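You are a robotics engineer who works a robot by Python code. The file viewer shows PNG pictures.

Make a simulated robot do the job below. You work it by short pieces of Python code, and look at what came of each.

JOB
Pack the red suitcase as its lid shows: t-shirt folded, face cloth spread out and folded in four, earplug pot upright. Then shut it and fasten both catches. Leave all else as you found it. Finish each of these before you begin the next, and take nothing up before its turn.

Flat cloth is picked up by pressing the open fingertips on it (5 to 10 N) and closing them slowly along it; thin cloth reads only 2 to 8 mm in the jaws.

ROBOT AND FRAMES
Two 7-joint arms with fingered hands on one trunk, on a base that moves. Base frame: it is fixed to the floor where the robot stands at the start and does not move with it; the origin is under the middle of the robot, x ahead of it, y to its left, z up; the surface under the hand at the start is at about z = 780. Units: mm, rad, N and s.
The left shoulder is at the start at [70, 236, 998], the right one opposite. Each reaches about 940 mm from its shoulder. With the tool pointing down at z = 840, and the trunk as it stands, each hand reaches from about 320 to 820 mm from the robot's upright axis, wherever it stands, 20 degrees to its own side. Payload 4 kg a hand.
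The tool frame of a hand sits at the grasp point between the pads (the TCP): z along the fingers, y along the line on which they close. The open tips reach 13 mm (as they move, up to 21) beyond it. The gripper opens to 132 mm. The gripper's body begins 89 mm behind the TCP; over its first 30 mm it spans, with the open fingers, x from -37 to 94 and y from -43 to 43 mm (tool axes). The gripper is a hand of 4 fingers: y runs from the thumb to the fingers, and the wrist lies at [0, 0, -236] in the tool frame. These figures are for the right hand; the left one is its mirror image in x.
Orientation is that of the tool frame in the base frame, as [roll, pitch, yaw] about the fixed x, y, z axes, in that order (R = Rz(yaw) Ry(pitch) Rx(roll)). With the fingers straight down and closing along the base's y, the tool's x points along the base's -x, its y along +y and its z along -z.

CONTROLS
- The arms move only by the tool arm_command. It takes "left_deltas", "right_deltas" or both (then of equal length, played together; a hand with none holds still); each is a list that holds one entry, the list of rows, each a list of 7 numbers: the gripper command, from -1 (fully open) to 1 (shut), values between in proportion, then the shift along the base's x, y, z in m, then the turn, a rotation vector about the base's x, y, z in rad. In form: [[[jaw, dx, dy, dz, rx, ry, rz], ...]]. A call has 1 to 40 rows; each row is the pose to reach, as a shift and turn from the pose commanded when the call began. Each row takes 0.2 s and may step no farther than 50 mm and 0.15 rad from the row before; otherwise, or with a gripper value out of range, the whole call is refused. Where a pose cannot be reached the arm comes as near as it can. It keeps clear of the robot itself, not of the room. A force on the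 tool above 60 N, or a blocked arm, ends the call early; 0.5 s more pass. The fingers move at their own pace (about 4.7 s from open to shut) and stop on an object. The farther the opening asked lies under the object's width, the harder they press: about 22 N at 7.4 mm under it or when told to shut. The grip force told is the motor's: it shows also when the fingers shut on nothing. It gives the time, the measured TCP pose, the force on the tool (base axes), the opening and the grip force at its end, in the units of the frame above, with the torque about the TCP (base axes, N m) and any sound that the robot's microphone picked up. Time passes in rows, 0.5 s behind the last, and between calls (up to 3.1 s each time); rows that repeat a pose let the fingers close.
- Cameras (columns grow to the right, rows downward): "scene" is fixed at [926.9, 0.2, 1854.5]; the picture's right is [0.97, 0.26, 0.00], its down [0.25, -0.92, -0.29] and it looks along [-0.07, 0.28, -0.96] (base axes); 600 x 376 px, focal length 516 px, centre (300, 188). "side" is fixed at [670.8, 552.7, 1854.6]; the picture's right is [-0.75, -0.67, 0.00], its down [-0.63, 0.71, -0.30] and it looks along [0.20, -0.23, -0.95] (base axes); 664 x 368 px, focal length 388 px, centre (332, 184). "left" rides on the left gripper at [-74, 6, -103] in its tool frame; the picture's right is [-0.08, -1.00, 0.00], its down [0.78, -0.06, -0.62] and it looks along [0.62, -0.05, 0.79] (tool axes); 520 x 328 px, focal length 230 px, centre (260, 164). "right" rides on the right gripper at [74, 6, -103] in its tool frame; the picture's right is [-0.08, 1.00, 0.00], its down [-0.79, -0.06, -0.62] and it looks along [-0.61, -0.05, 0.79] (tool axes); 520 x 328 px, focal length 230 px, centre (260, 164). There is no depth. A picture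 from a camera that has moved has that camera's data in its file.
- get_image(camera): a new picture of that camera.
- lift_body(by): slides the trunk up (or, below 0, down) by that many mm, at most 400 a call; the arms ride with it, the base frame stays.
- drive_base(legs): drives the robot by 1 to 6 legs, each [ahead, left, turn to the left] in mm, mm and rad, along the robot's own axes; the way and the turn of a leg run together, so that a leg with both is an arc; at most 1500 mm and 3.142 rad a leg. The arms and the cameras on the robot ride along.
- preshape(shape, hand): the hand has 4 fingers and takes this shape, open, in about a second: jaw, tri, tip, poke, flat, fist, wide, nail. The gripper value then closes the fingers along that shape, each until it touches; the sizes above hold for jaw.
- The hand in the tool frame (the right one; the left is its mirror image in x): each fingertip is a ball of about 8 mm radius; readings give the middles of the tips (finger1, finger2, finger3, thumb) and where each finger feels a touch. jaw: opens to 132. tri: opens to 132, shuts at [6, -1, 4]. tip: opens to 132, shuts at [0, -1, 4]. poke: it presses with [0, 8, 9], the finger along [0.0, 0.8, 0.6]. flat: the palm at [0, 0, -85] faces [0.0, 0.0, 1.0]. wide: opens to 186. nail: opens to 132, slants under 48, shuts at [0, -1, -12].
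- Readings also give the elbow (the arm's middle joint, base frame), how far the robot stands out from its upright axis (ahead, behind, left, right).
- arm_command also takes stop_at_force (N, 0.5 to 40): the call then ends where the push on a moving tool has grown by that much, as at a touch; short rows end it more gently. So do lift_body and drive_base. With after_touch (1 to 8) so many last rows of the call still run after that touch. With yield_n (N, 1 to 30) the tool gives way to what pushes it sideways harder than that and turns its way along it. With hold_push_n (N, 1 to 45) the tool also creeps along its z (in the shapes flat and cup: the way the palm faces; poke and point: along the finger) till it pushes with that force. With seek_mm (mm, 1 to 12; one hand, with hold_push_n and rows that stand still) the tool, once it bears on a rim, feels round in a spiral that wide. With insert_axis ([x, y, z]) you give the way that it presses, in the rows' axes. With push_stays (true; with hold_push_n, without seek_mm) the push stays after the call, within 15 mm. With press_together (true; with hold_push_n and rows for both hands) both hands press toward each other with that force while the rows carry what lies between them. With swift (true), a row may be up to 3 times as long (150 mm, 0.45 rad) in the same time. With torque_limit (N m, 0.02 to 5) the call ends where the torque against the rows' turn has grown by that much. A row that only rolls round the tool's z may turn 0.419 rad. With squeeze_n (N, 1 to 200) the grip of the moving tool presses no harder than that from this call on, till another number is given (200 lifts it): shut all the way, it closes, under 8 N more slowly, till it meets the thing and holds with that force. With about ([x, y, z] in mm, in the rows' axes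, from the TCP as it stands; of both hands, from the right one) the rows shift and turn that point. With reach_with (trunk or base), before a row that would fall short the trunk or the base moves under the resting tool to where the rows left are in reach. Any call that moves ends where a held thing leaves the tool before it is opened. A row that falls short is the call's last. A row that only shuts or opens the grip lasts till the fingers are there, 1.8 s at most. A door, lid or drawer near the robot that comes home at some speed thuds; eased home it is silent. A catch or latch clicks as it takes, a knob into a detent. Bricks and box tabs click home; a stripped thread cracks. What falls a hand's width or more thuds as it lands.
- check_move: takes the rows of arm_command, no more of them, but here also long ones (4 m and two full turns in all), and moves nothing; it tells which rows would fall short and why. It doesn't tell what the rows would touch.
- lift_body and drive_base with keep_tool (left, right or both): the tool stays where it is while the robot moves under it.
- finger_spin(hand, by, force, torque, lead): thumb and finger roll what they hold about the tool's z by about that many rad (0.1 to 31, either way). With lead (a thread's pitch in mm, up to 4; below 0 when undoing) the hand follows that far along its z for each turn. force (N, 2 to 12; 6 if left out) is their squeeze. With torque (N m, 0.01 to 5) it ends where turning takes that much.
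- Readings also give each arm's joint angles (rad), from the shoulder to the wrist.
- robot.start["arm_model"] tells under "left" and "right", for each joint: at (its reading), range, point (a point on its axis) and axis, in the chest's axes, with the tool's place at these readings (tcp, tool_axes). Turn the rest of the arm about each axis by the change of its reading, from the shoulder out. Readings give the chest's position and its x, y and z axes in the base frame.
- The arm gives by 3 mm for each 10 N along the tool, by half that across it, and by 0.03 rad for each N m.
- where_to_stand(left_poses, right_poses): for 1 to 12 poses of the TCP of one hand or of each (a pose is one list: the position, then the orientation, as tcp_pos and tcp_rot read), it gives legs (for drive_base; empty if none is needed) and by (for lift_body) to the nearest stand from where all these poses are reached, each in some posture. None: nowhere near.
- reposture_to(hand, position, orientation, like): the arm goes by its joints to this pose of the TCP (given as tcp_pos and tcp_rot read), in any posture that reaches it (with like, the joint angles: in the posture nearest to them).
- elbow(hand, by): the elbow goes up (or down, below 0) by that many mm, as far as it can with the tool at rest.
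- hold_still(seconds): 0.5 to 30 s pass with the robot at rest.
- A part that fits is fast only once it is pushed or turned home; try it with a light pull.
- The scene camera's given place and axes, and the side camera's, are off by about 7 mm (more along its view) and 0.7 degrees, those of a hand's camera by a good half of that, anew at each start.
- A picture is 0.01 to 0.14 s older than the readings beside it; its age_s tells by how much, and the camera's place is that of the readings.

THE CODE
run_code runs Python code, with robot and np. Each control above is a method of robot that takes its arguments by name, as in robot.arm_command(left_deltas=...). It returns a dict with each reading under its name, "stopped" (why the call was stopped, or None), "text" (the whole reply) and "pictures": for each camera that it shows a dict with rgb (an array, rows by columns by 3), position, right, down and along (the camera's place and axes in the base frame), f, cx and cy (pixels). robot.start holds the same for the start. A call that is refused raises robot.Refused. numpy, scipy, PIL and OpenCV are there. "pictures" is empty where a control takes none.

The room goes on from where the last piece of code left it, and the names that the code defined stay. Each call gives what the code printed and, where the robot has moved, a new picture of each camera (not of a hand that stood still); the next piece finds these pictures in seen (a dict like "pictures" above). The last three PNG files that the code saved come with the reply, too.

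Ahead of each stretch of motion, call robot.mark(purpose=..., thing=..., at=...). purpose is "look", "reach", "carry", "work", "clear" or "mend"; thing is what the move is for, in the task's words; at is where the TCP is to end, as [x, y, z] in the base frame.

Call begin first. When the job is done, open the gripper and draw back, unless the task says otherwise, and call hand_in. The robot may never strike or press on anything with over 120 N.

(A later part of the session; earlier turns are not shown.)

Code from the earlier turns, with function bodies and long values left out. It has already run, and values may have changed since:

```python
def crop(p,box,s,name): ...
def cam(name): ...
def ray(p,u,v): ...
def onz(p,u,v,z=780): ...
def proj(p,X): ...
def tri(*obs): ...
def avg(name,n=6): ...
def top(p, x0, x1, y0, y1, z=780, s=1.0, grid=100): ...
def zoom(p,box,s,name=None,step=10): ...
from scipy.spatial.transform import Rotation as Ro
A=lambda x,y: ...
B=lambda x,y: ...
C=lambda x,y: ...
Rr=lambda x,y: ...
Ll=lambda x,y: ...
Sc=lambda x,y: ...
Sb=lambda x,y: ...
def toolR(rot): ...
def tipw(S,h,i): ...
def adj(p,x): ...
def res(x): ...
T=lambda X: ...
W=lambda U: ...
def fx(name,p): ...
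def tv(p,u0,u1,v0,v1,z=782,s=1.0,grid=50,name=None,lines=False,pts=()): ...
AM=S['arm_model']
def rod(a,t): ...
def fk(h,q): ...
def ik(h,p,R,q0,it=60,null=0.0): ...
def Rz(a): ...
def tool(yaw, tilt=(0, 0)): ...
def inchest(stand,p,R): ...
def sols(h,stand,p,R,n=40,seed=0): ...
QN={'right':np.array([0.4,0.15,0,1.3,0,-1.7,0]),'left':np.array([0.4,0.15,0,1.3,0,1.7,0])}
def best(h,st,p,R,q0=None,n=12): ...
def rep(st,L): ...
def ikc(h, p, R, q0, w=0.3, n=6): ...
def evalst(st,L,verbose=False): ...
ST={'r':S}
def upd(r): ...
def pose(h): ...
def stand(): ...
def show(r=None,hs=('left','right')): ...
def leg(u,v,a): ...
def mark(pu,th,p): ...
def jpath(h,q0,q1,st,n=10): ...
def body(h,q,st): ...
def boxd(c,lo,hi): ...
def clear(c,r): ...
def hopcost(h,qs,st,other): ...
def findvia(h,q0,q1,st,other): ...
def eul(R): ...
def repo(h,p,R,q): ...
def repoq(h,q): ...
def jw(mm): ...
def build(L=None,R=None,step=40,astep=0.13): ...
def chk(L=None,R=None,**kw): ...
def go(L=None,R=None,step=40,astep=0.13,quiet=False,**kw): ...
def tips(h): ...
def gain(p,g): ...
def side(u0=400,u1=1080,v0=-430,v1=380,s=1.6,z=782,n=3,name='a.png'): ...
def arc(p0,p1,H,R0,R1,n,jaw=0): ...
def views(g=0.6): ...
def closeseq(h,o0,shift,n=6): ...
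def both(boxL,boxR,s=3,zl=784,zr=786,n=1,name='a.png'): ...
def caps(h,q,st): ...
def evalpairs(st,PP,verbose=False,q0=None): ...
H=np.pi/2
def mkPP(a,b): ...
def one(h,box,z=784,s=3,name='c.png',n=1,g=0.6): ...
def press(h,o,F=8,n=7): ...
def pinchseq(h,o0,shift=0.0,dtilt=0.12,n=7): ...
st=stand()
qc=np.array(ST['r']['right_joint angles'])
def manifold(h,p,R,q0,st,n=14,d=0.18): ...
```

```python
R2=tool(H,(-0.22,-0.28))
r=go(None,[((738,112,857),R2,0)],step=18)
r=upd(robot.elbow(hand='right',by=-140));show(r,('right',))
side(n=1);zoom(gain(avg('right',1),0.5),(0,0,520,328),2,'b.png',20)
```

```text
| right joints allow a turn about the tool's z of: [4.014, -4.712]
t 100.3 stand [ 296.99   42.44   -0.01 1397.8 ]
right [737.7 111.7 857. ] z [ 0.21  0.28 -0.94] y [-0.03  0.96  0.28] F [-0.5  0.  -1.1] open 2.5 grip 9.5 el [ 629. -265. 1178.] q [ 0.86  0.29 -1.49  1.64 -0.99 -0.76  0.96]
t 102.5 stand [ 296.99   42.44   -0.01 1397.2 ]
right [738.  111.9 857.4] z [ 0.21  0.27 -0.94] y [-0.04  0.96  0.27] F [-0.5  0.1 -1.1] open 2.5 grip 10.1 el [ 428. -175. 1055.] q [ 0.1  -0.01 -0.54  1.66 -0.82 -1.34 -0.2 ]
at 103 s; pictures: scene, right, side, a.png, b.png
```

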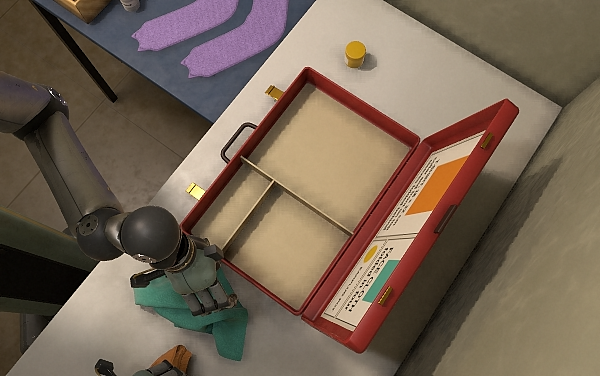

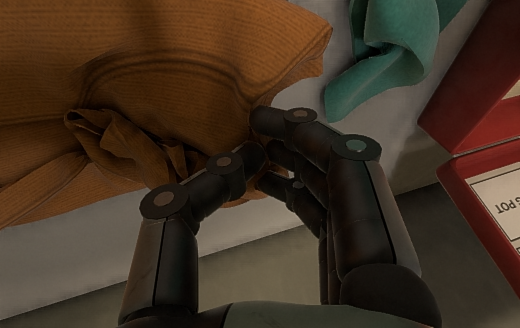

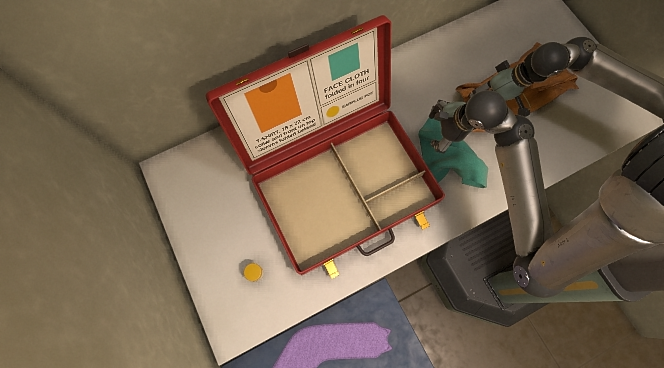

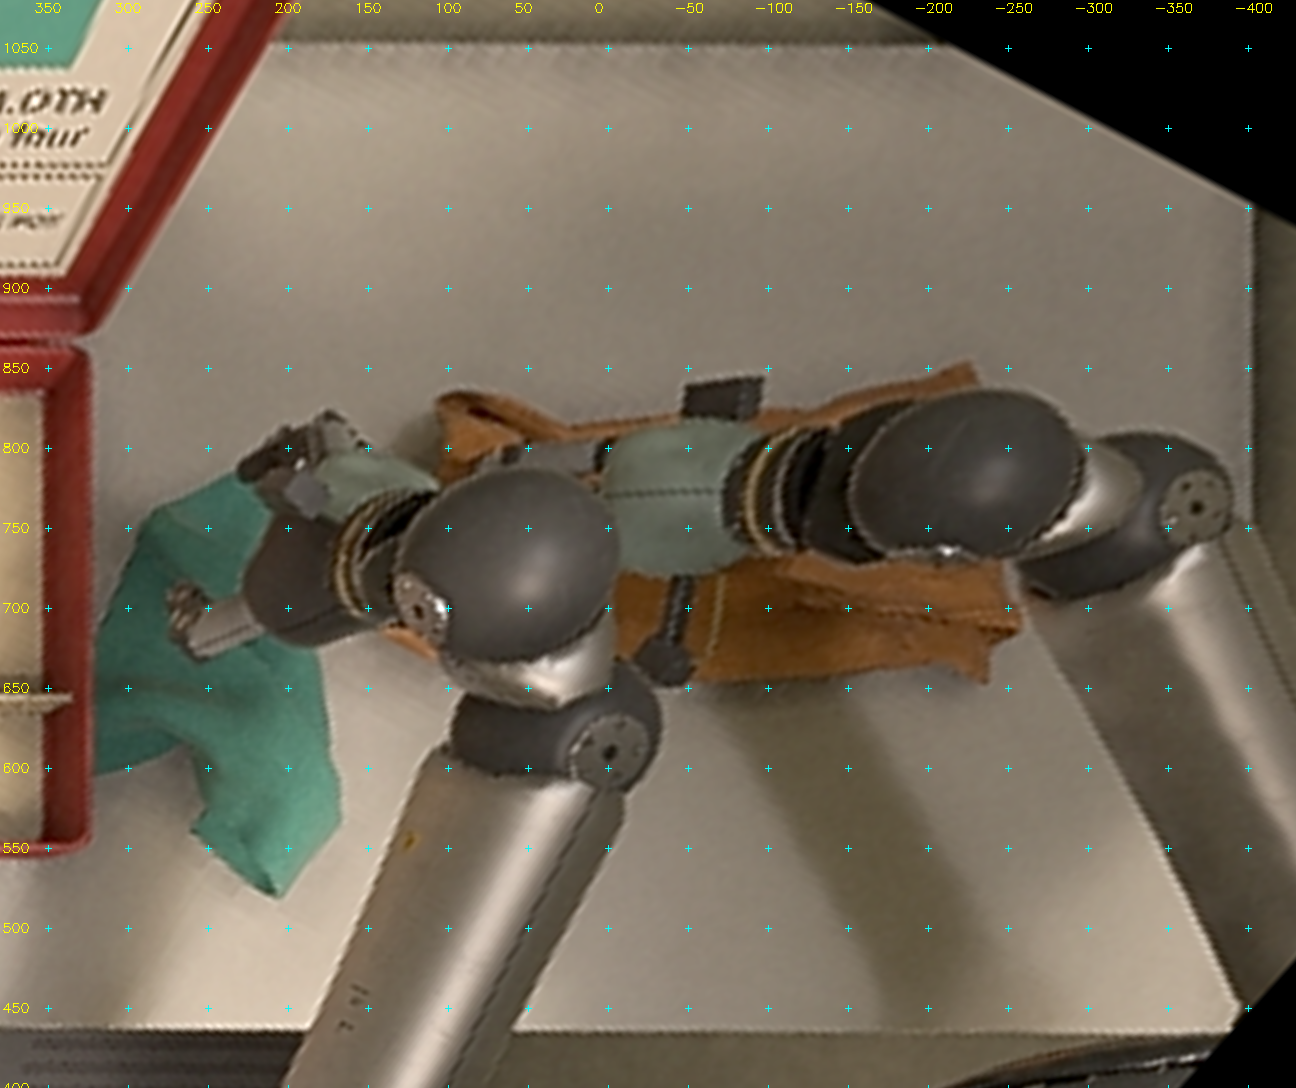

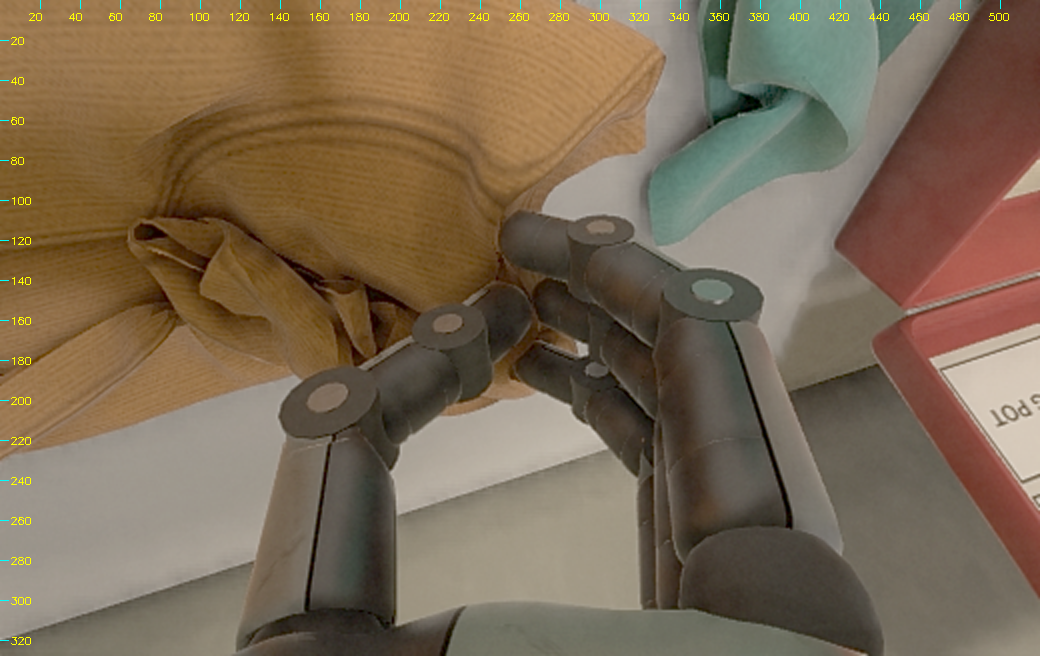

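```python
def preview(h,Wp,n=4):
    st=stand();q=np.array(ST['r'][h+'_joint angles']);p0,R0=pose(h)
    for w in Wp:
        p=p0 if w[0] is None else np.array(w[0],float);R=R0 if w[1] is None else w[1];rv=Ro.from_matrix(R@R0.T).as_rotvec()
        for s in np.arange(1,n+1)/n:
            pc,Rc=inchest(st,p0+(p-p0)*s,Ro.from_rotvec(rv*s).as_matrix()@R0);q,ok=ik(h,pc,Rc,q)
        p0,R0=p,R;print(h,p.round(),ok,q,'el',caps(h,q,st)[0][10].round())
Rw=[((738,70,885),tool(H,(-0.2,-0.2)),0,3),((740,0,932),tool(H,(-0.15,-0.1)),0,4),((742,-45,946),tool(H,(-0.13,-0.07)),0,2),((744,-120,900),tool(H,(-0.08,-0.07)),0,4),((746,-190,846),tool(H,(-0.03,-0.1)),0,4),((747,-212,830),tool(H,(0,-0.1)),0,2)]
preview('right',Rw);c=chk(None,Rw)
```

```text
right [738.  70. 885.] True [ 0.04 -0.13 -0.33  1.73 -0.98 -1.56 -0.27] el [ 407. -138. 1056.]
right [740.   0. 932.] True [-0.01 -0.37 -0.03  1.89 -1.05 -1.89 -0.57] el [ 392.  -68. 1074.]
right [742. -45. 946.] True [-0.   -0.4   0.07  1.96 -0.97 -1.96 -0.77] el [ 395.  -61. 1077.]
right [ 744. -120.  900.] True [ 0.03 -0.35  0.29  1.88 -0.96 -1.88 -0.95] el [ 403.  -84. 1069.]
right [ 746. -190.  846.] True [ 0.08 -0.26  0.47  1.72 -0.96 -1.78 -1.09] el [ 420. -119. 1062.]
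right [ 747. -212.  830.] True [ 0.11 -0.22  0.5   1.64 -0.95 -1.76 -1.12] el [ 429. -136. 1060.]
rows 19
every row is in reach
right fingertips at the last pose, as now bent (base frame): [[604.0, -450.0, 827.0], [628.0, -451.0, 825.0], [648.0, -465.0, 827.0], [622.0, -467.0, 828.0]]
at 103 s; pictures: scene, side
```

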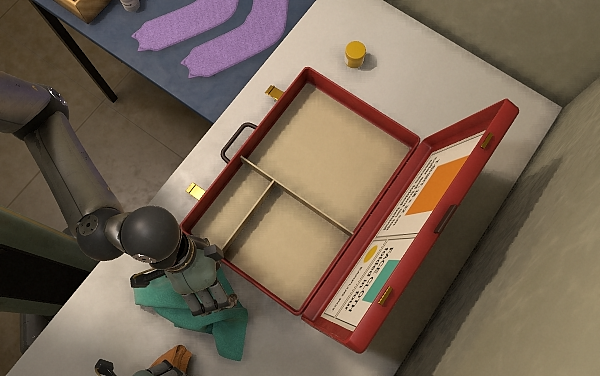

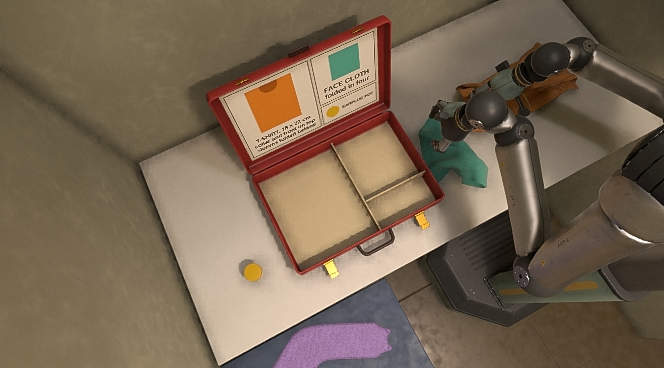

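```python
for t in((-0.13,-0.07),(-0.35,-0.07),(-0.35,0.1)):
  for p in((740,0,932),(742,-45,946)):
    print(p,t)
    for q in manifold('right',p,tool(H,t),QN['right']+[-.4,-.1,-.3,.6,-.3,0,-1],st,n=16)[::4]:
        print('  ',q,caps('right',q,st)[0][10].round())
```

```text
(740, 0, 932) (-0.13, -0.07)
   [ 0.01 -0.4  -0.01  1.85 -1.12 -1.94 -0.52] [ 400.  -59. 1079.]
   [-0.01 -0.19 -0.26  1.91 -0.56 -1.85 -0.8 ] [ 393. -122. 1058.]
   [ 0.04 -0.02 -0.49  1.93  0.02 -1.83 -1.11] [ 406. -174. 1052.]
   [ 0.16  0.12 -0.73  1.91  0.6  -1.86 -1.41] [ 442. -214. 1059.]
   [ 0.35  0.21 -1.    1.85  1.15 -1.95 -1.69] [ 498. -244. 1080.]
(742, -45, 946) (-0.13, -0.07)
   [-0.01 -0.35  0.02  1.97 -0.87 -1.94 -0.81] [ 392.  -75. 1072.]
   [-0.02 -0.13 -0.23  2.   -0.3  -1.88 -1.08] [ 387. -143. 1054.]
   [ 0.05  0.07 -0.48  2.    0.28 -1.88 -1.35] [ 409. -204. 1052.]
   [ 0.21  0.23 -0.76  1.97  0.85 -1.94 -1.62] [ 456. -253. 1067.]
(740, 0, 932) (-0.35, -0.07)
   [-0.01 -0.19 -0.17  1.94 -1.41 -1.74 -0.06] [ 390. -123. 1058.]
   [-0.03  0.01 -0.38  2.   -0.84 -1.66 -0.37] [ 384. -186. 1050.]
   [-0.    0.14 -0.57  2.03 -0.26 -1.63 -0.73] [ 389. -228. 1052.]
   [ 0.07  0.23 -0.78  2.03  0.32 -1.63 -1.08] [ 411. -254. 1058.]
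   [ 0.21  0.28 -1.    2.    0.89 -1.66 -1.42] [ 451. -267. 1068.]
   [ 0.42  0.31 -1.26  1.93  1.44 -1.75 -1.72] [ 510. -272. 1091.]
(742, -45, 946) (-0.35, -0.07)
   [-0.06 -0.34  0.07  2.03 -1.44 -1.78 -0.33] [ 376.  -82. 1068.]
   [-0.1  -0.09 -0.17  2.09 -0.87 -1.69 -0.58] [ 359. -157. 1051.]
   [-0.09  0.09 -0.39  2.12 -0.29 -1.65 -0.89] [ 360. -213. 1050.]
   [-0.02  0.23 -0.61  2.12  0.29 -1.65 -1.21] [ 383. -256. 1055.]
   [ 0.13  0.33 -0.86  2.09  0.86 -1.69 -1.52] [ 428. -285. 1067.]
   [ 0.37  0.4  -1.16  2.04  1.4  -1.78 -1.76] [ 494. -305. 1094.]
(740, 0, 932) (-0.35, 0.1)
   [ 0.04 -0.18 -0.31  1.86 -1.38 -1.92  0.03] [ 408. -125. 1059.]
   [ 0.09  0.06 -0.55  1.93 -0.83 -1.81 -0.23] [ 420. -198. 1054.]
   [ 0.17  0.21 -0.79  1.97 -0.25 -1.76 -0.54] [ 442. -247. 1062.]
   [ 0.3   0.31 -1.04  1.97  0.32 -1.77 -0.86] [ 478. -275. 1079.]
   [ 0.48  0.34 -1.32  1.93  0.88 -1.81 -1.16] [ 526. -283. 1102.]
   [ 0.72  0.31 -1.63  1.86  1.41 -1.93 -1.4 ] [ 586. -272. 1142.]
(742, -45, 946) (-0.35, 0.1)
   [-0.02 -0.23 -0.13  1.97 -1.4  -1.94 -0.16] [ 390. -111. 1060.]
   [ 0.01  0.04 -0.39  2.03 -0.85 -1.82 -0.38] [ 394. -196. 1051.]
   [ 0.08  0.23 -0.63  2.06 -0.27 -1.77 -0.66] [ 415. -258. 1059.]
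   [ 0.21  0.37 -0.9   2.06  0.3  -1.78 -0.94] [ 453. -298. 1077.]
   [ 0.42  0.44 -1.21  2.03  0.85 -1.82 -1.21] [ 506. -317. 1104.]
   [ 0.69  0.44 -1.56  1.98  1.36 -1.92 -1.42] [ 571. -316. 1146.]
at 103 s; pictures: none, as the robot has not moved
```

```python
mark('work','t-shirt',(747,-212,830))
Rw=[((738,70,885),tool(H,(-0.27,-0.17)),0,3),((740,0,932),tool(H,(-0.3,-0.05)),0,4),((742,-45,946),tool(H,(-0.28,-0.03)),0,2)]
r=go(None,Rw)
if T(ST['r']['right_elbow'])[1]>-270 and ST['r']['right_elbow'][2]<1110:
    Rw=[((744,-120,900),tool(H,(-0.17,-0.03)),0,4),((746,-190,846),tool(H,(-0.06,-0.05)),0,4),((747,-208,833),tool(H,(0,-0.07)),0,2)]
    r=go(None,Rw)
side(n=1);zoom(gain(avg('right',1),0.5),(0,0,520,328),2,'b.png',20);one('right',(620,900,-330,30),z=795)
```

```text
| right joints allow a turn about the tool's z of: [4.538, 0.0]
t 104.9 stand [ 296.99   42.44   -0.01 1396.9 ]
right [741.4 -45.3 946.2] z [ 0.28  0.03 -0.96] y [-0.    1.    0.03] F [-0.4 -0.  -0.4] open 2.5 grip 9.8 el [ 368. -135. 1053.] q [-0.09 -0.15 -0.15  2.07 -0.85 -1.79 -0.65]
 | right joints allow a turn about the tool's z of: [5.585, -0.349]
t 107.5 stand [ 296.99   42.44   -0.01 1396.7 ]
right [ 747.4 -208.5  832.9] z [ 0.    0.07 -1.  ] y [0.01 1.   0.07] F [-0.3  0.5 -0.2] open 2.5 grip 10.4 el [ 406. -147. 1053.] q [ 0.02 -0.16  0.34  1.72 -0.61 -1.74 -1.31]
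at 107 s; pictures: scene, right, side, a.png, b.png, c.png
```

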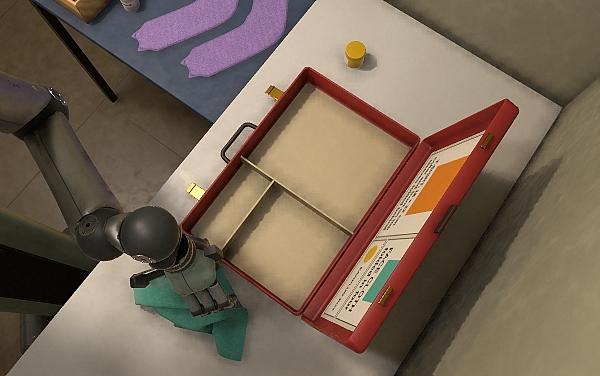

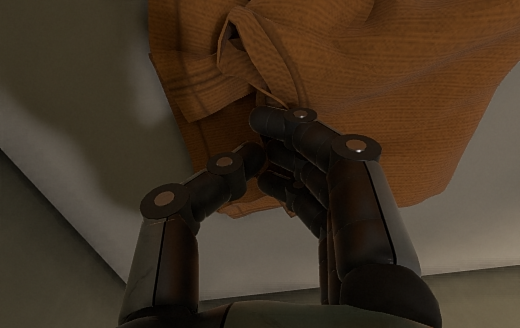

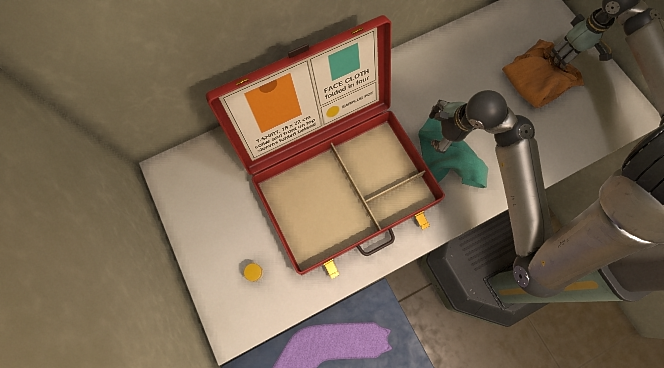

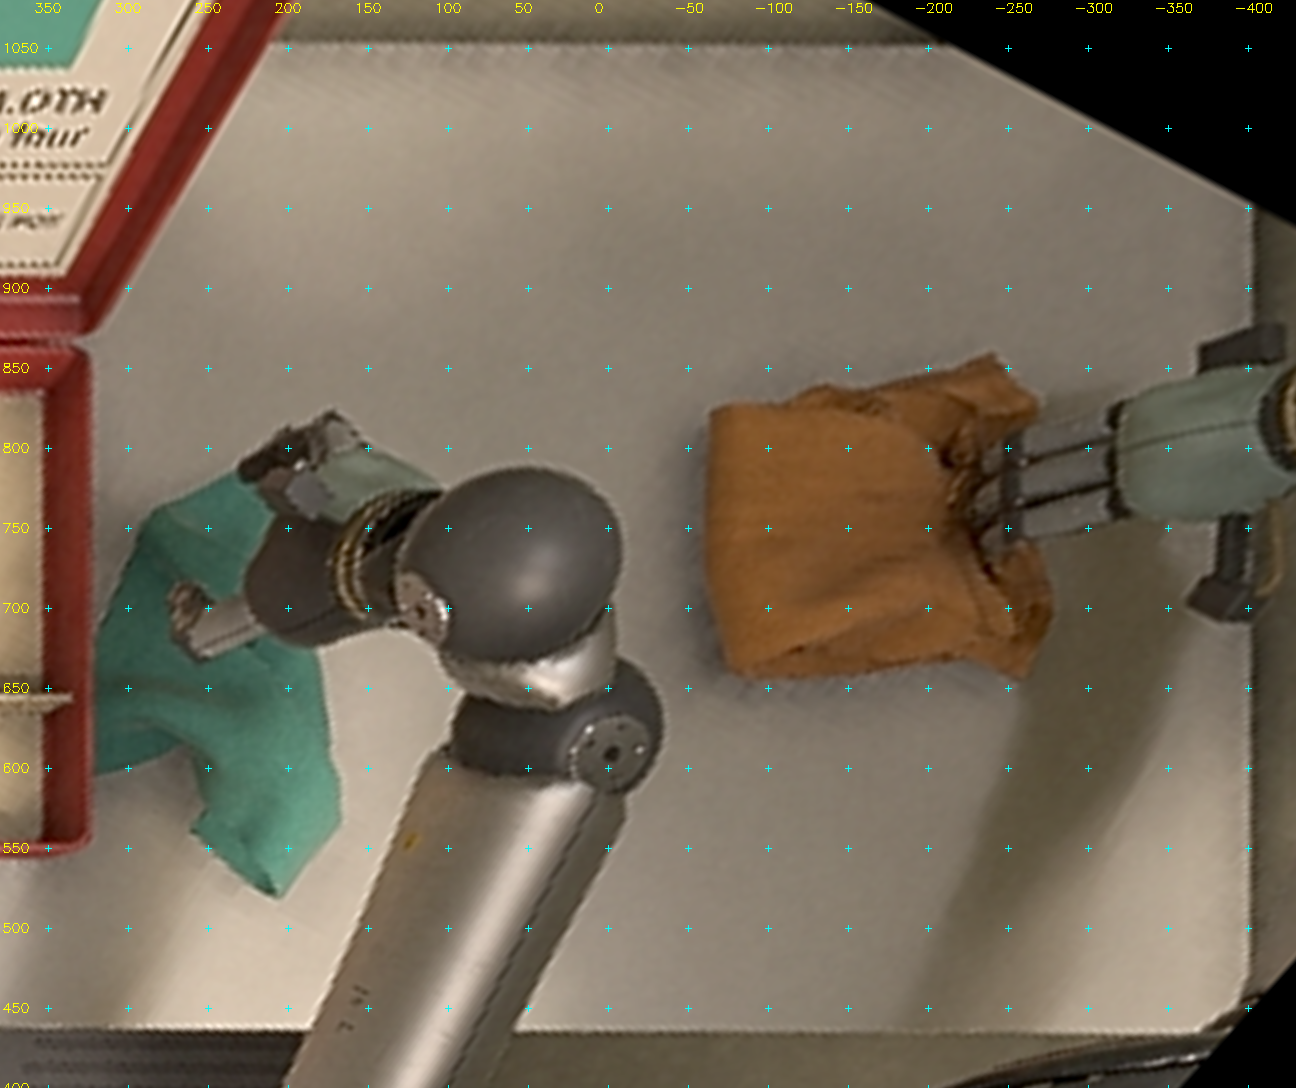

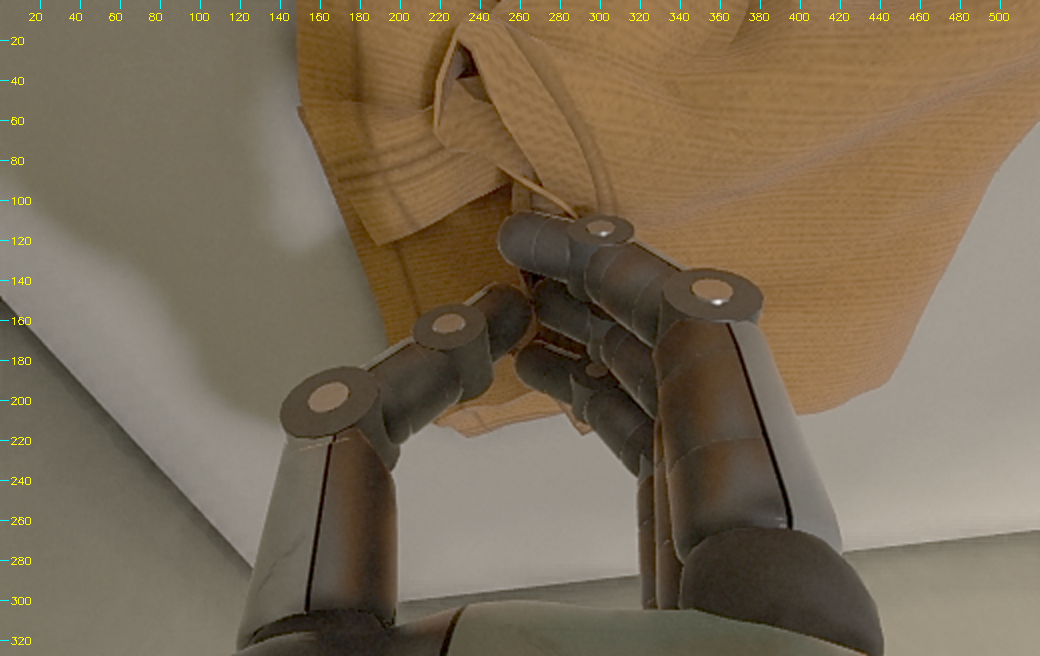

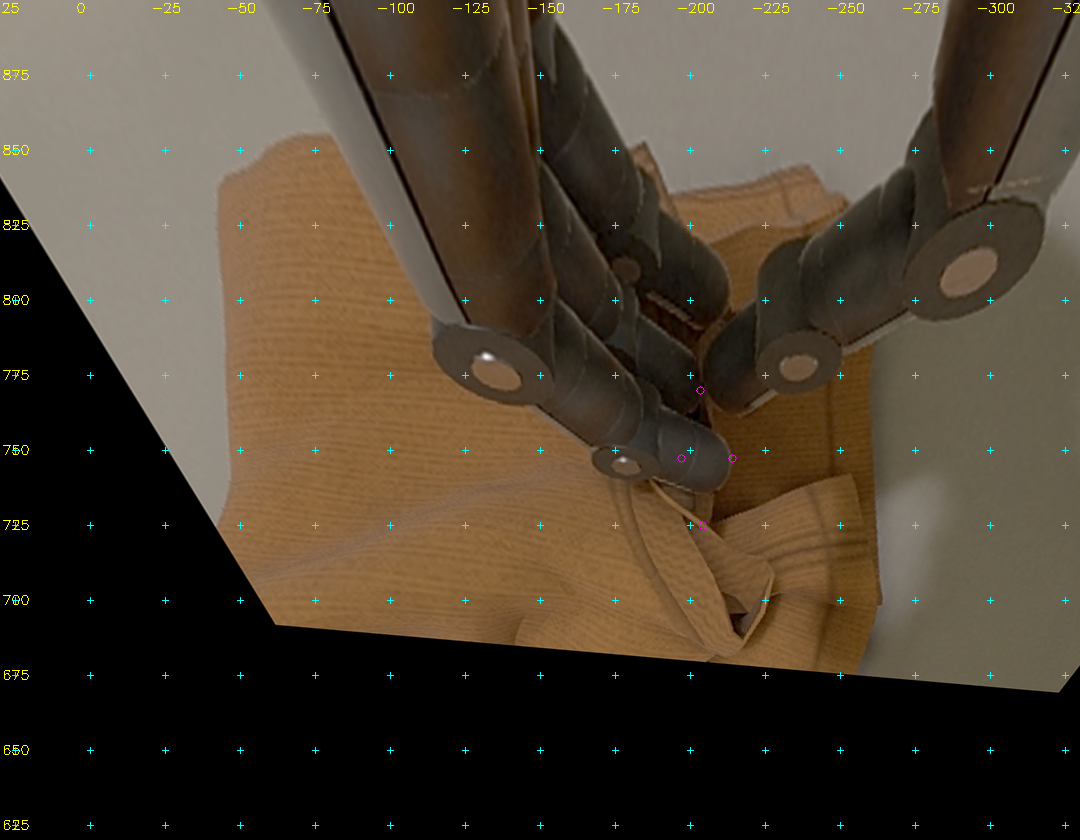

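```python
p=fx('side',avg('side',5));tv(gain(p,0.7),600,900,-330,10,s=3.5,z=800,grid=25,name='a.png')
zoom(gain(avg('right',4),0.5),(130,0,400,240),4,'b.png',20)
```

```text
at 107 s; pictures: a.png, b.png
```

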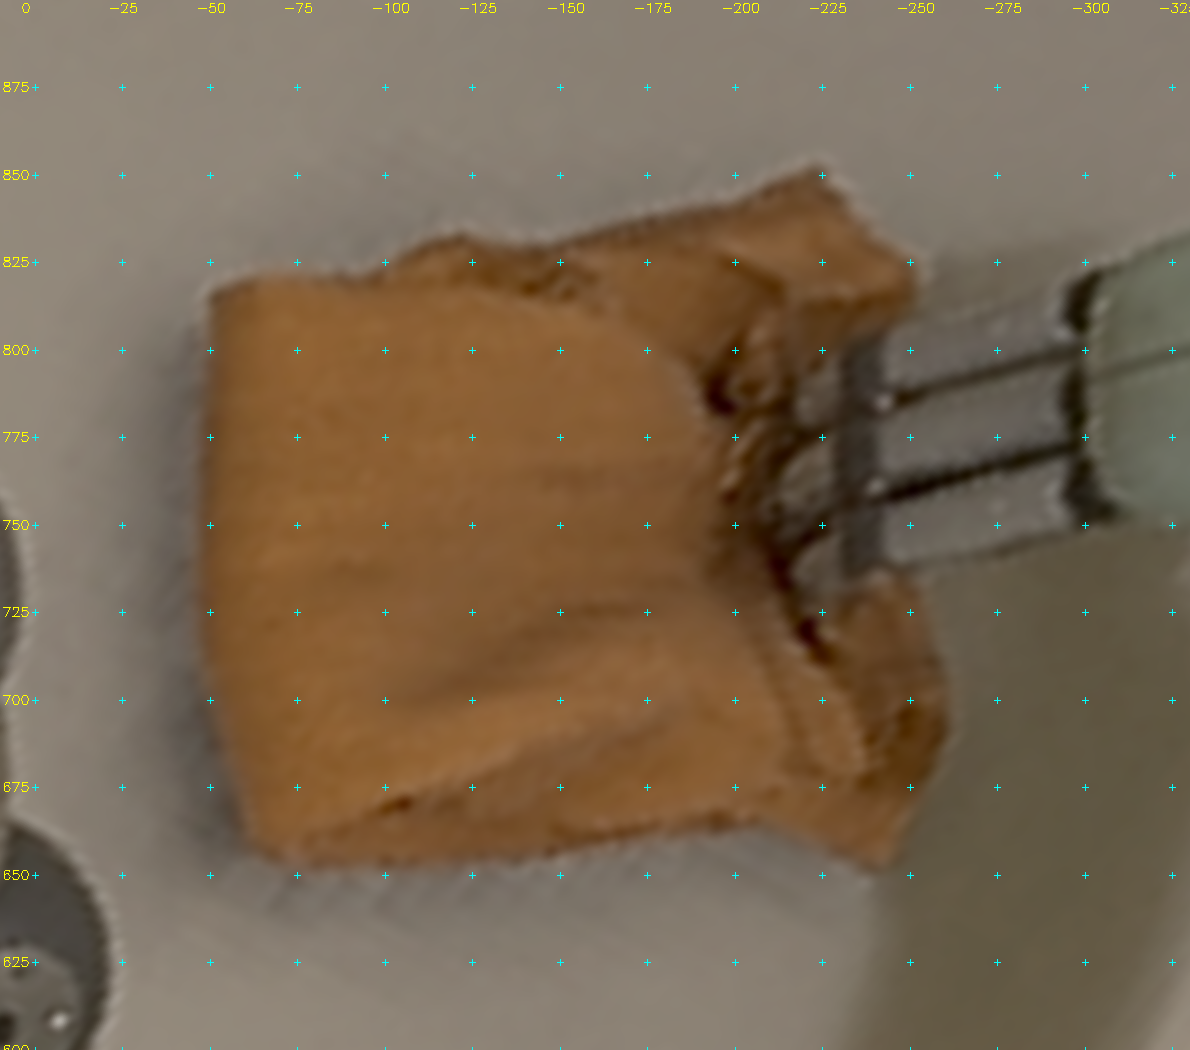

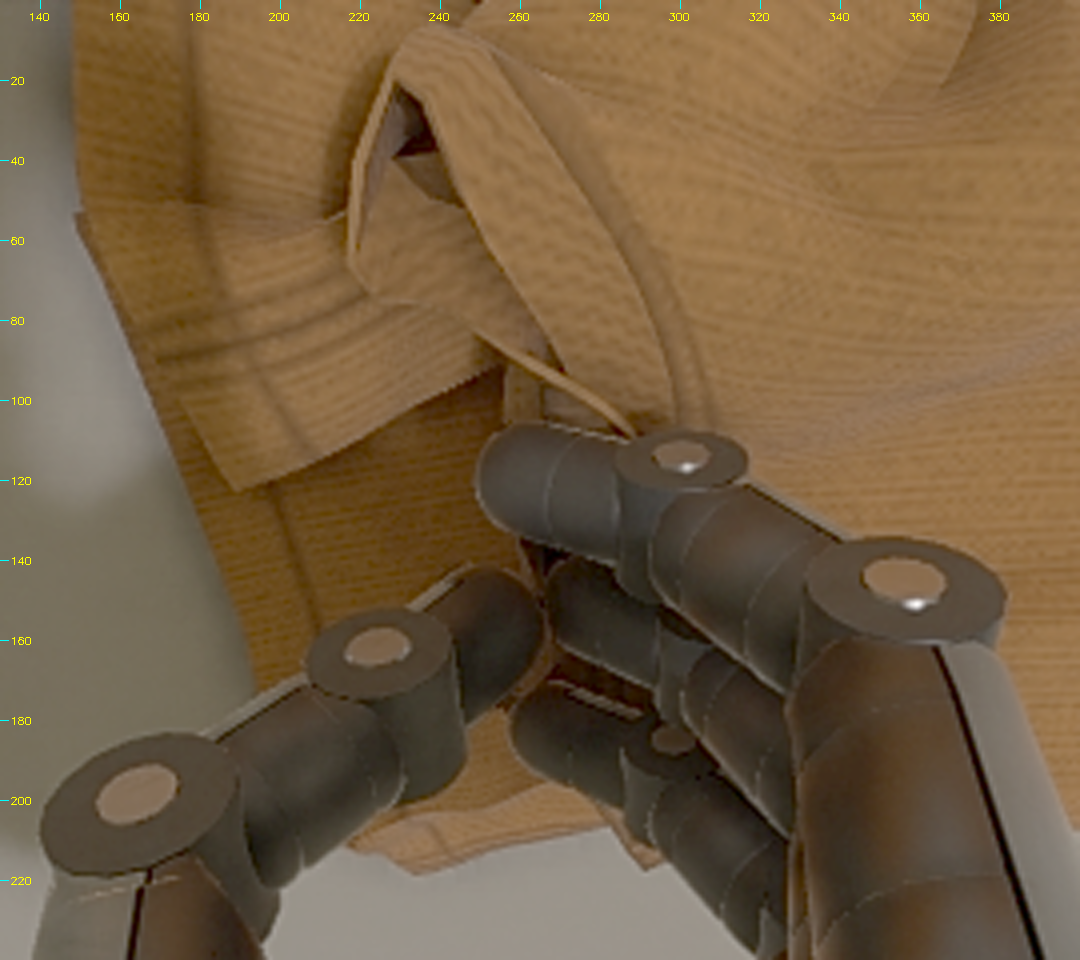

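```python
mark('reach','t-shirt',(735,-62,800))
RL=tool(-H,(0,0.14))
Lw=[((725,60,900),tool(-1.4,(-0.1,0.1)),44),((735,-58,848),RL,44)]
preview('left',Lw);c=chk(Lw,None,step=35)
if 'every row' in c['text']:
    r=go(Lw,None,step=35)
    one('left',(620,900,-250,40),z=795);views()
```

```text
left [725.  60. 900.] True [ 0.07  0.05 -0.67  1.86  0.51 -1.77 -1.21] el [ 416.  273. 1053.]
left [735. -58. 848.] True [ 0.15 -0.24 -0.65  1.42  0.43 -1.61 -1.31] el [ 442.  174. 1073.]
rows 12
left hand would fall short: row 11, 12 (row 11: the arm would meet the robot's body; short by 18.0 mm and 0.035 rad; another posture of the arm reaches the last pose; with reach_with the robot looks for a place from which the rows are in reach)
left fingertips at the last pose, as now bent (base frame): [[634.0, -336.0, 847.0], [656.0, -344.0, 847.0], [677.0, -352.0, 848.0], [679.0, -282.0, 840.0]]
at 107 s; pictures: scene, side
```

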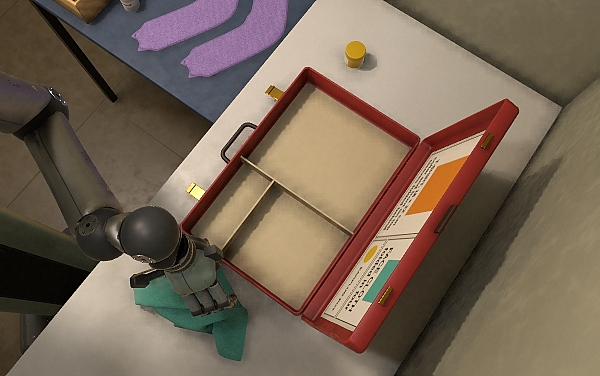

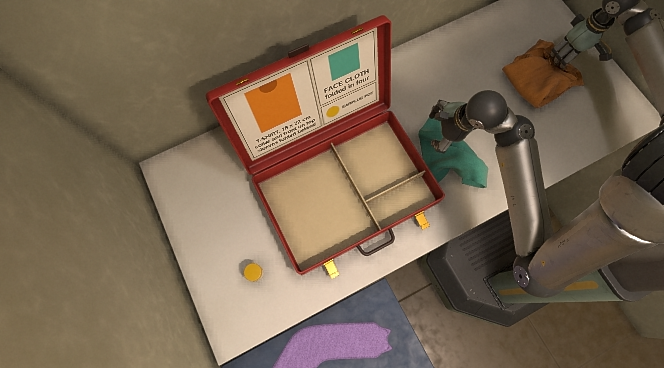

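```python
st=stand()
cr=caps('right',np.array(ST['r']['right_joint angles']),st)
for t in((0,0.14),(-0.1,0.3)):
  for q in manifold('left',(735,-58,848),tool(-H,t),np.array([0.15,-0.24,-0.65,1.42,0.43,-1.61,-1.31]),st,n=20)[::3]:
    cl=caps('left',q,st);print(t,q,cl[0][10].round(),round((np.linalg.norm(cl[0][:,None]-cr[0][None],axis=-1)-cl[1][:,None]-cr[1][None]).min()))
for Lw in ([((725,60,900),tool(-1.4,(-0.1,0.2)),44),((735,-55,848),tool(-H,(-0.05,0.3)),44)],
           [((660,120,900),tool(-1.4,(-0.1,0.3)),44),((735,-55,830),tool(-H,(0,0.2)),44)],
           [((725,60,900),tool(-1.4,(-0.1,0.1)),44),((735,-30,848),RL,44)]):
    print(chk(Lw,None,step=35) is None)
```

```text
(0, 0.14) [ 0.36 -0.23 -0.43  1.2  -1.39 -1.5   0.31] [ 510.  182. 1094.] 81
(0, 0.14) [ 0.25 -0.26 -0.38  1.31 -1.06 -1.58 -0.07] [ 476.  175. 1083.] 81
(0, 0.14) [ 0.18 -0.25 -0.43  1.39 -0.67 -1.61 -0.42] [ 453.  177. 1075.] 81
(0, 0.14) [ 0.15 -0.24 -0.51  1.44 -0.27 -1.61 -0.76] [ 441.  179. 1071.] 81
(0, 0.14) [ 0.14 -0.23 -0.6   1.44  0.15 -1.61 -1.09] [ 439.  178. 1071.] 81
(0, 0.14) [ 0.16 -0.25 -0.67  1.41  0.57 -1.61 -1.42] [ 444.  170. 1075.] 81
(0, 0.14) [ 0.2  -0.3  -0.71  1.33  0.96 -1.59 -1.77] [ 455.  154. 1083.] 81
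(0, 0.14) [ 0.24 -0.39 -0.67  1.23  1.31 -1.53 -2.14] [ 464.  127. 1098.] 74
(-0.1, 0.3) [ 0.75  0.18 -1.27  1.44 -1.12 -0.72  0.83] [ 609.  309. 1150.] 86
(-0.1, 0.3) [ 0.52  0.11 -0.93  1.42 -1.21 -0.95  0.59] [ 556.  287. 1105.] 86
(-0.1, 0.3) [ 0.32 -0.02 -0.63  1.42 -1.21 -1.19  0.3 ] [ 501.  250. 1077.] 86
(-0.1, 0.3) [ 0.17 -0.13 -0.44  1.47 -1.02 -1.36 -0.08] [ 454.  217. 1065.] 86
(-0.1, 0.3) [ 0.08 -0.19 -0.4   1.53 -0.68 -1.43 -0.47] [ 420.  198. 1062.] 86
(-0.1, 0.3) [ 0.02 -0.22 -0.43  1.56 -0.3  -1.45 -0.84] [ 400.  186. 1062.] 86
(-0.1, 0.3) [-0.01 -0.26 -0.47  1.57  0.1  -1.46 -1.2 ] [ 390.  173. 1065.] 86
(-0.1, 0.3) [-0.01 -0.31 -0.5   1.55  0.49 -1.44 -1.57] [ 390.  156. 1071.] 86
(-0.1, 0.3) [ 0.   -0.4  -0.49  1.5   0.85 -1.4  -1.94] [ 394.  129. 1083.] 86
rows 12
left hand would fall short: row 10, 11, 12 (row 10: the arm would meet the robot's body; short by 18.0 mm and 0.035 rad; another posture of the arm reaches the last pose; with reach_with the robot looks for a place from which the rows are in reach)
left fingertips at the last pose, as now bent (base frame): [[635.0, -333.0, 852.0], [657.0, -341.0, 853.0], [678.0, -349.0, 854.0], [680.0, -280.0, 835.0]]
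False
rows 12
left hand would fall short: row 10, 11, 12 (row 10: the arm would meet the robot's body; short by 25.0 mm and 0.035 rad; another posture of the arm reaches the last pose; with reach_with the robot looks for a place from which the rows are in reach)
left fingertips at the last pose, as now bent (base frame): [[635.0, -333.0, 831.0], [657.0, -341.0, 831.0], [678.0, -349.0, 832.0], [680.0, -279.0, 820.0]]
False
rows 11
left hand would fall short: row 11 (row 11: the arm would meet the robot's body; short by 30.0 mm and 0.052 rad; another posture of the arm reaches the last pose; with reach_with the robot looks for a place from which the rows are in reach)
left fingertips at the last pose, as now bent (base frame): [[644.0, -310.0, 847.0], [666.0, -318.0, 847.0], [687.0, -326.0, 848.0], [689.0, -255.0, 840.0]]
False
at 107 s; pictures: scene, side
```

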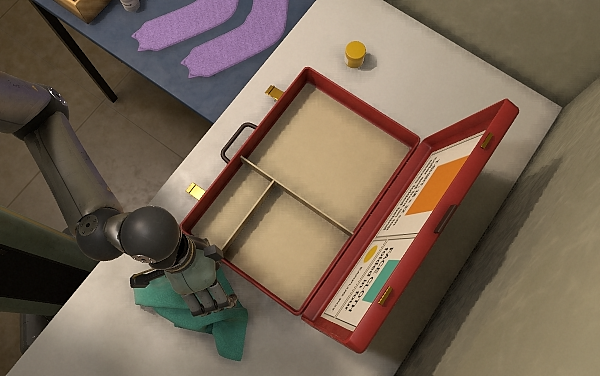

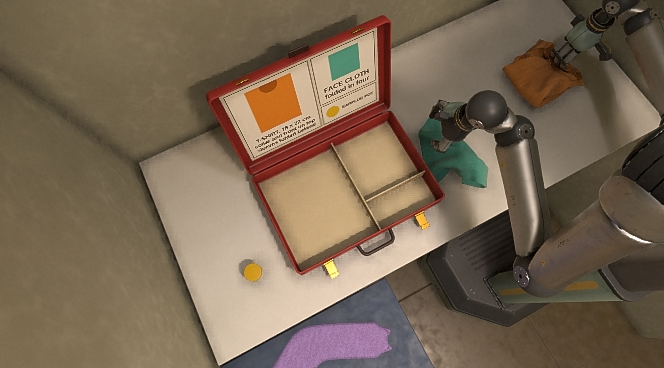

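```python
r=upd(robot.drive_base(legs=[leg(320,25,-0.36)],keep_tool='right'));show(r)
Lw=[((745,20,885),tool(-1.45,(-0.05,0.12)),44),((735,-58,848),RL,44)]
preview('left',Lw);c=chk(Lw,None,step=30)
if 'every row' in c['text']:
    r=go(Lw,None,step=30)
    one('left',(620,900,-250,40),z=795);views()
```

```text
| cut short: leg 1
t 110.6 stand [ 315.35   29.69   -0.29 1396.8 ]
left [768.6 175.4 934.8] z [ 0.28 -0.08 -0.96] y [ 0.52 -0.82  0.22] F [-3.1  0.5  2.1] open 49.6 grip 0.0 el [ 403.  329. 1065.] q [-0.31  0.24 -0.2   2.29  0.82 -1.68 -1.21]
right [ 747.7 -206.9  832.7] z [-0.    0.07 -1.  ] y [0.01 1.   0.07] F [-0.4 -0.  -1. ] open 2.5 grip 10.0 el [ 400. -184. 1060.] q [ 0.11 -0.16 -0.02  1.55 -0.62 -1.71 -1.19]
left [745.  20. 885.] True [-0.06  0.1  -0.47  1.95  0.63 -1.77 -1.29] el [ 461.  254. 1050.]
left [735. -58. 848.] True [ 0.   -0.05 -0.52  1.73  0.58 -1.67 -1.34] el [ 464.  194. 1052.]
rows 9
every row is in reach
left fingertips at the last pose, as now bent (base frame): [[634.0, -336.0, 848.0], [655.0, -344.0, 848.0], [677.0, -352.0, 848.0], [679.0, -282.0, 841.0]]
 | left joints allow a turn about the tool's z of: [2.094, -4.887]
t 113.5 stand [ 315.32   29.79   -0.29 1396.8 ]
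left [735.1 -57.9 848.1] z [ 0.   -0.14 -0.99] y [-0.   -0.99  0.14] F [-3.1  1.3  2.4] open 44.0 grip 0.0 el [ 463.  200. 1050.] q [-0.02 -0.04 -0.52  1.75  0.52 -1.67 -1.28]
at 114 s; pictures: scene, left, side, c.png, b.png
```

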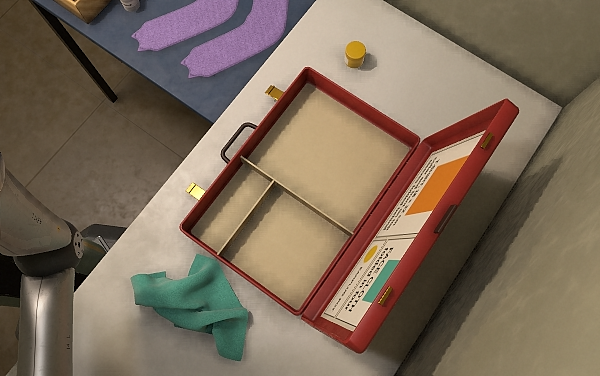

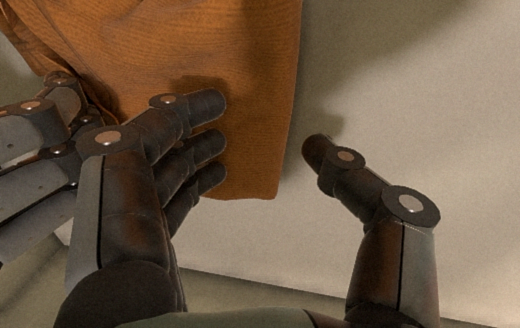

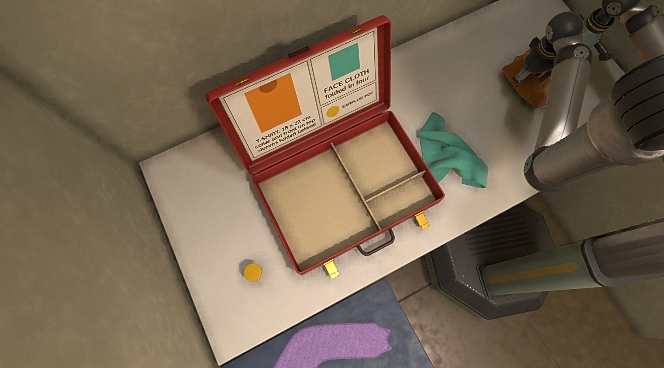

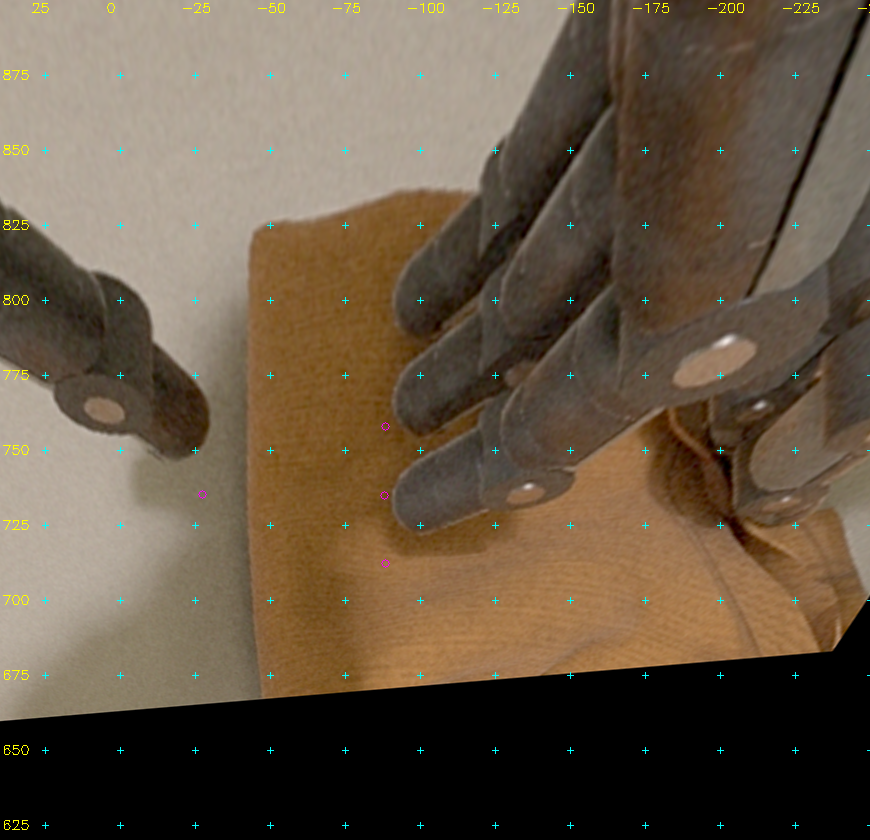

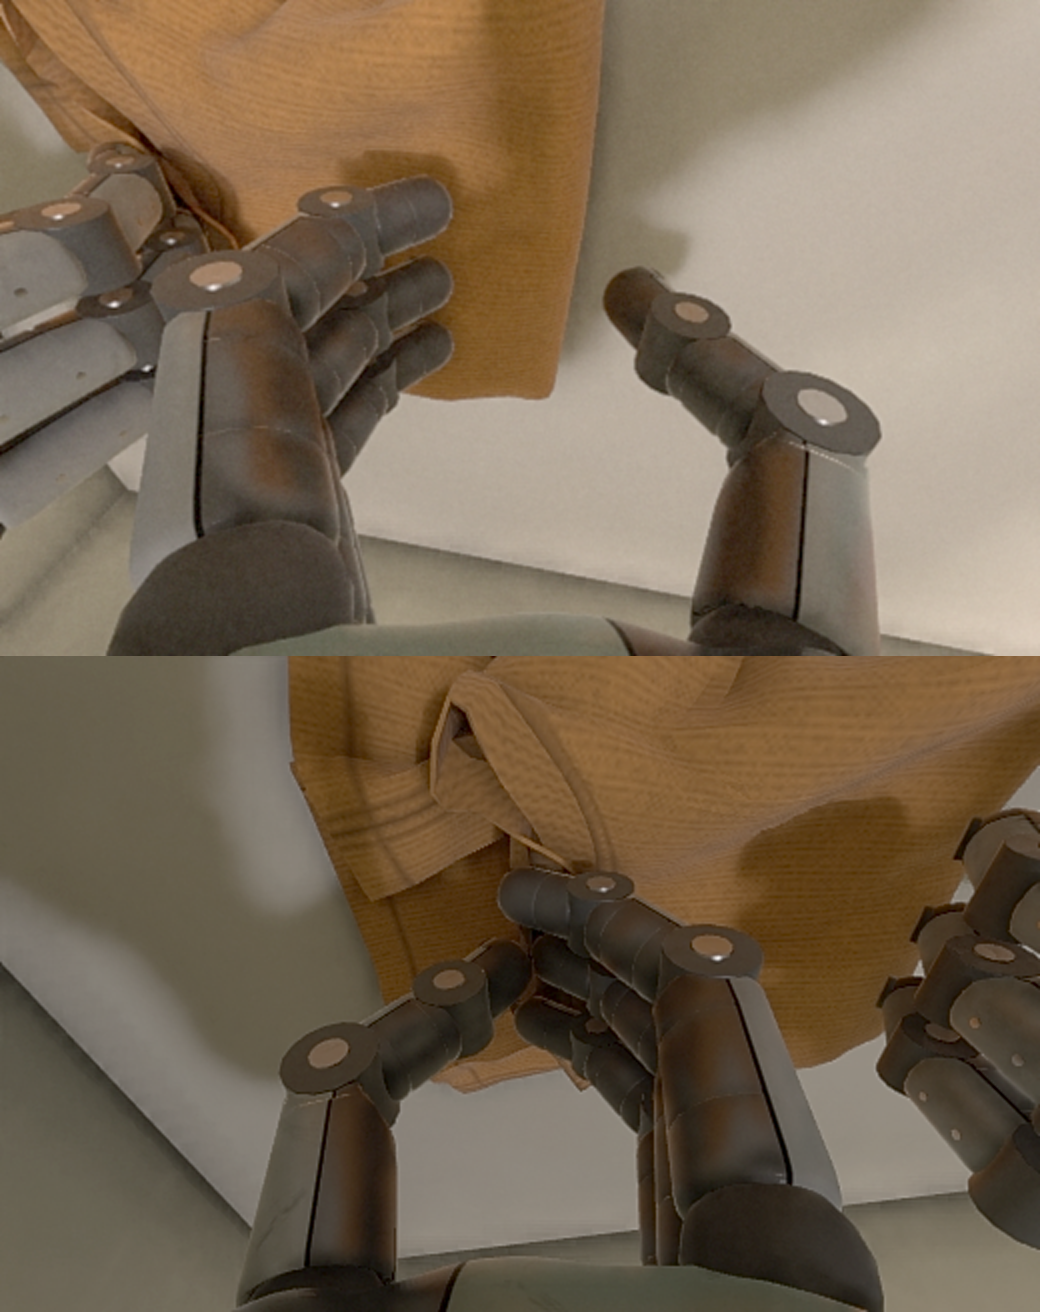

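```python
mark('work','t-shirt',(735,-58,800))
r=go([((735,-57,808),RL,44)],None,step=10,quiet=True)
print(ST['r']['left_wrist_force'])
r=go([(None,None,44,9)],None,hold_push_n=8,push_stays=True)
print(r['text'][:900]);print(tips('left'))
views()
```

```text
[-2.4, 2.3, 3.8]
 | left joints allow a turn about the tool's z of: [4.712, -0.349]
t 117.0 stand [ 315.32   29.79   -0.29 1396.9 ]
left [734.6 -58.3 801.7] z [ 0.   -0.14 -0.99] y [ 0.   -0.99  0.14] F [-3.4  1.1  4.5] open 44.3 grip 0.0 el [ 446.  182. 1052.] q [-0.05 -0.11 -0.44  1.63  0.48 -1.53 -1.33]
t: 117.0
left_tcp_pos: [667.0, -313.4, 801.7]
left_tcp_rot: [3.002, 0.0, -0.359]
left_wrist_force: [-2.8, 2.2, 4.5]
left_mean force: [-2.66, 1.89, 3.76]
left_still pressing with: 8
left_wrist_torque: [-0.38, -0.49, 0.09]
left_opening: 44.3
left_grip_force: 0.0
left_shape: jaw
left_fingertips: [[-22.9, 30.2, 5.6], [-0.3, 29.9, 5.3], [22.8, 30.1, 5.6], [0.0, -31.0, 3.1]]
left_joint angles: [-0.052, -0.113, -0.436, 1.628, 0.476, -1.529, -1.332]
left_elbow: [481.9, 13.0, 1051.9]
right_tcp_pos: [626.5, -457.7, 832.7]
right_tcp_rot: [3.068, -0.002, 2.776]
right_wrist_force: [-0.5, 0.2, -1.0]
right_mean force: [-0.47, 0.31, -0.82]
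right_wrist_torque: [0.03, -0.11, 0.0]
right_opening: 2.5
right_grip_force: 10.4
right_shape: jaw
right_fingertips: [[22.6, 4.0, 2.5], [0.2, 10.8, 6.3], [-22.6, 5.0, 2.0], [0.0, -5.6, 0.7]]
right_joint angles: [0.112, -0.157, -0.024, 1.553, -0.623, -1.714, -1.19]
righ
[[711.78 -89.05 800.36]
 [734.38 -88.69 800.61]
 [757.48 -88.91 800.34]
 [734.62 -28.08 794.32]]
at 117 s; pictures: scene, left, side, b.png
```

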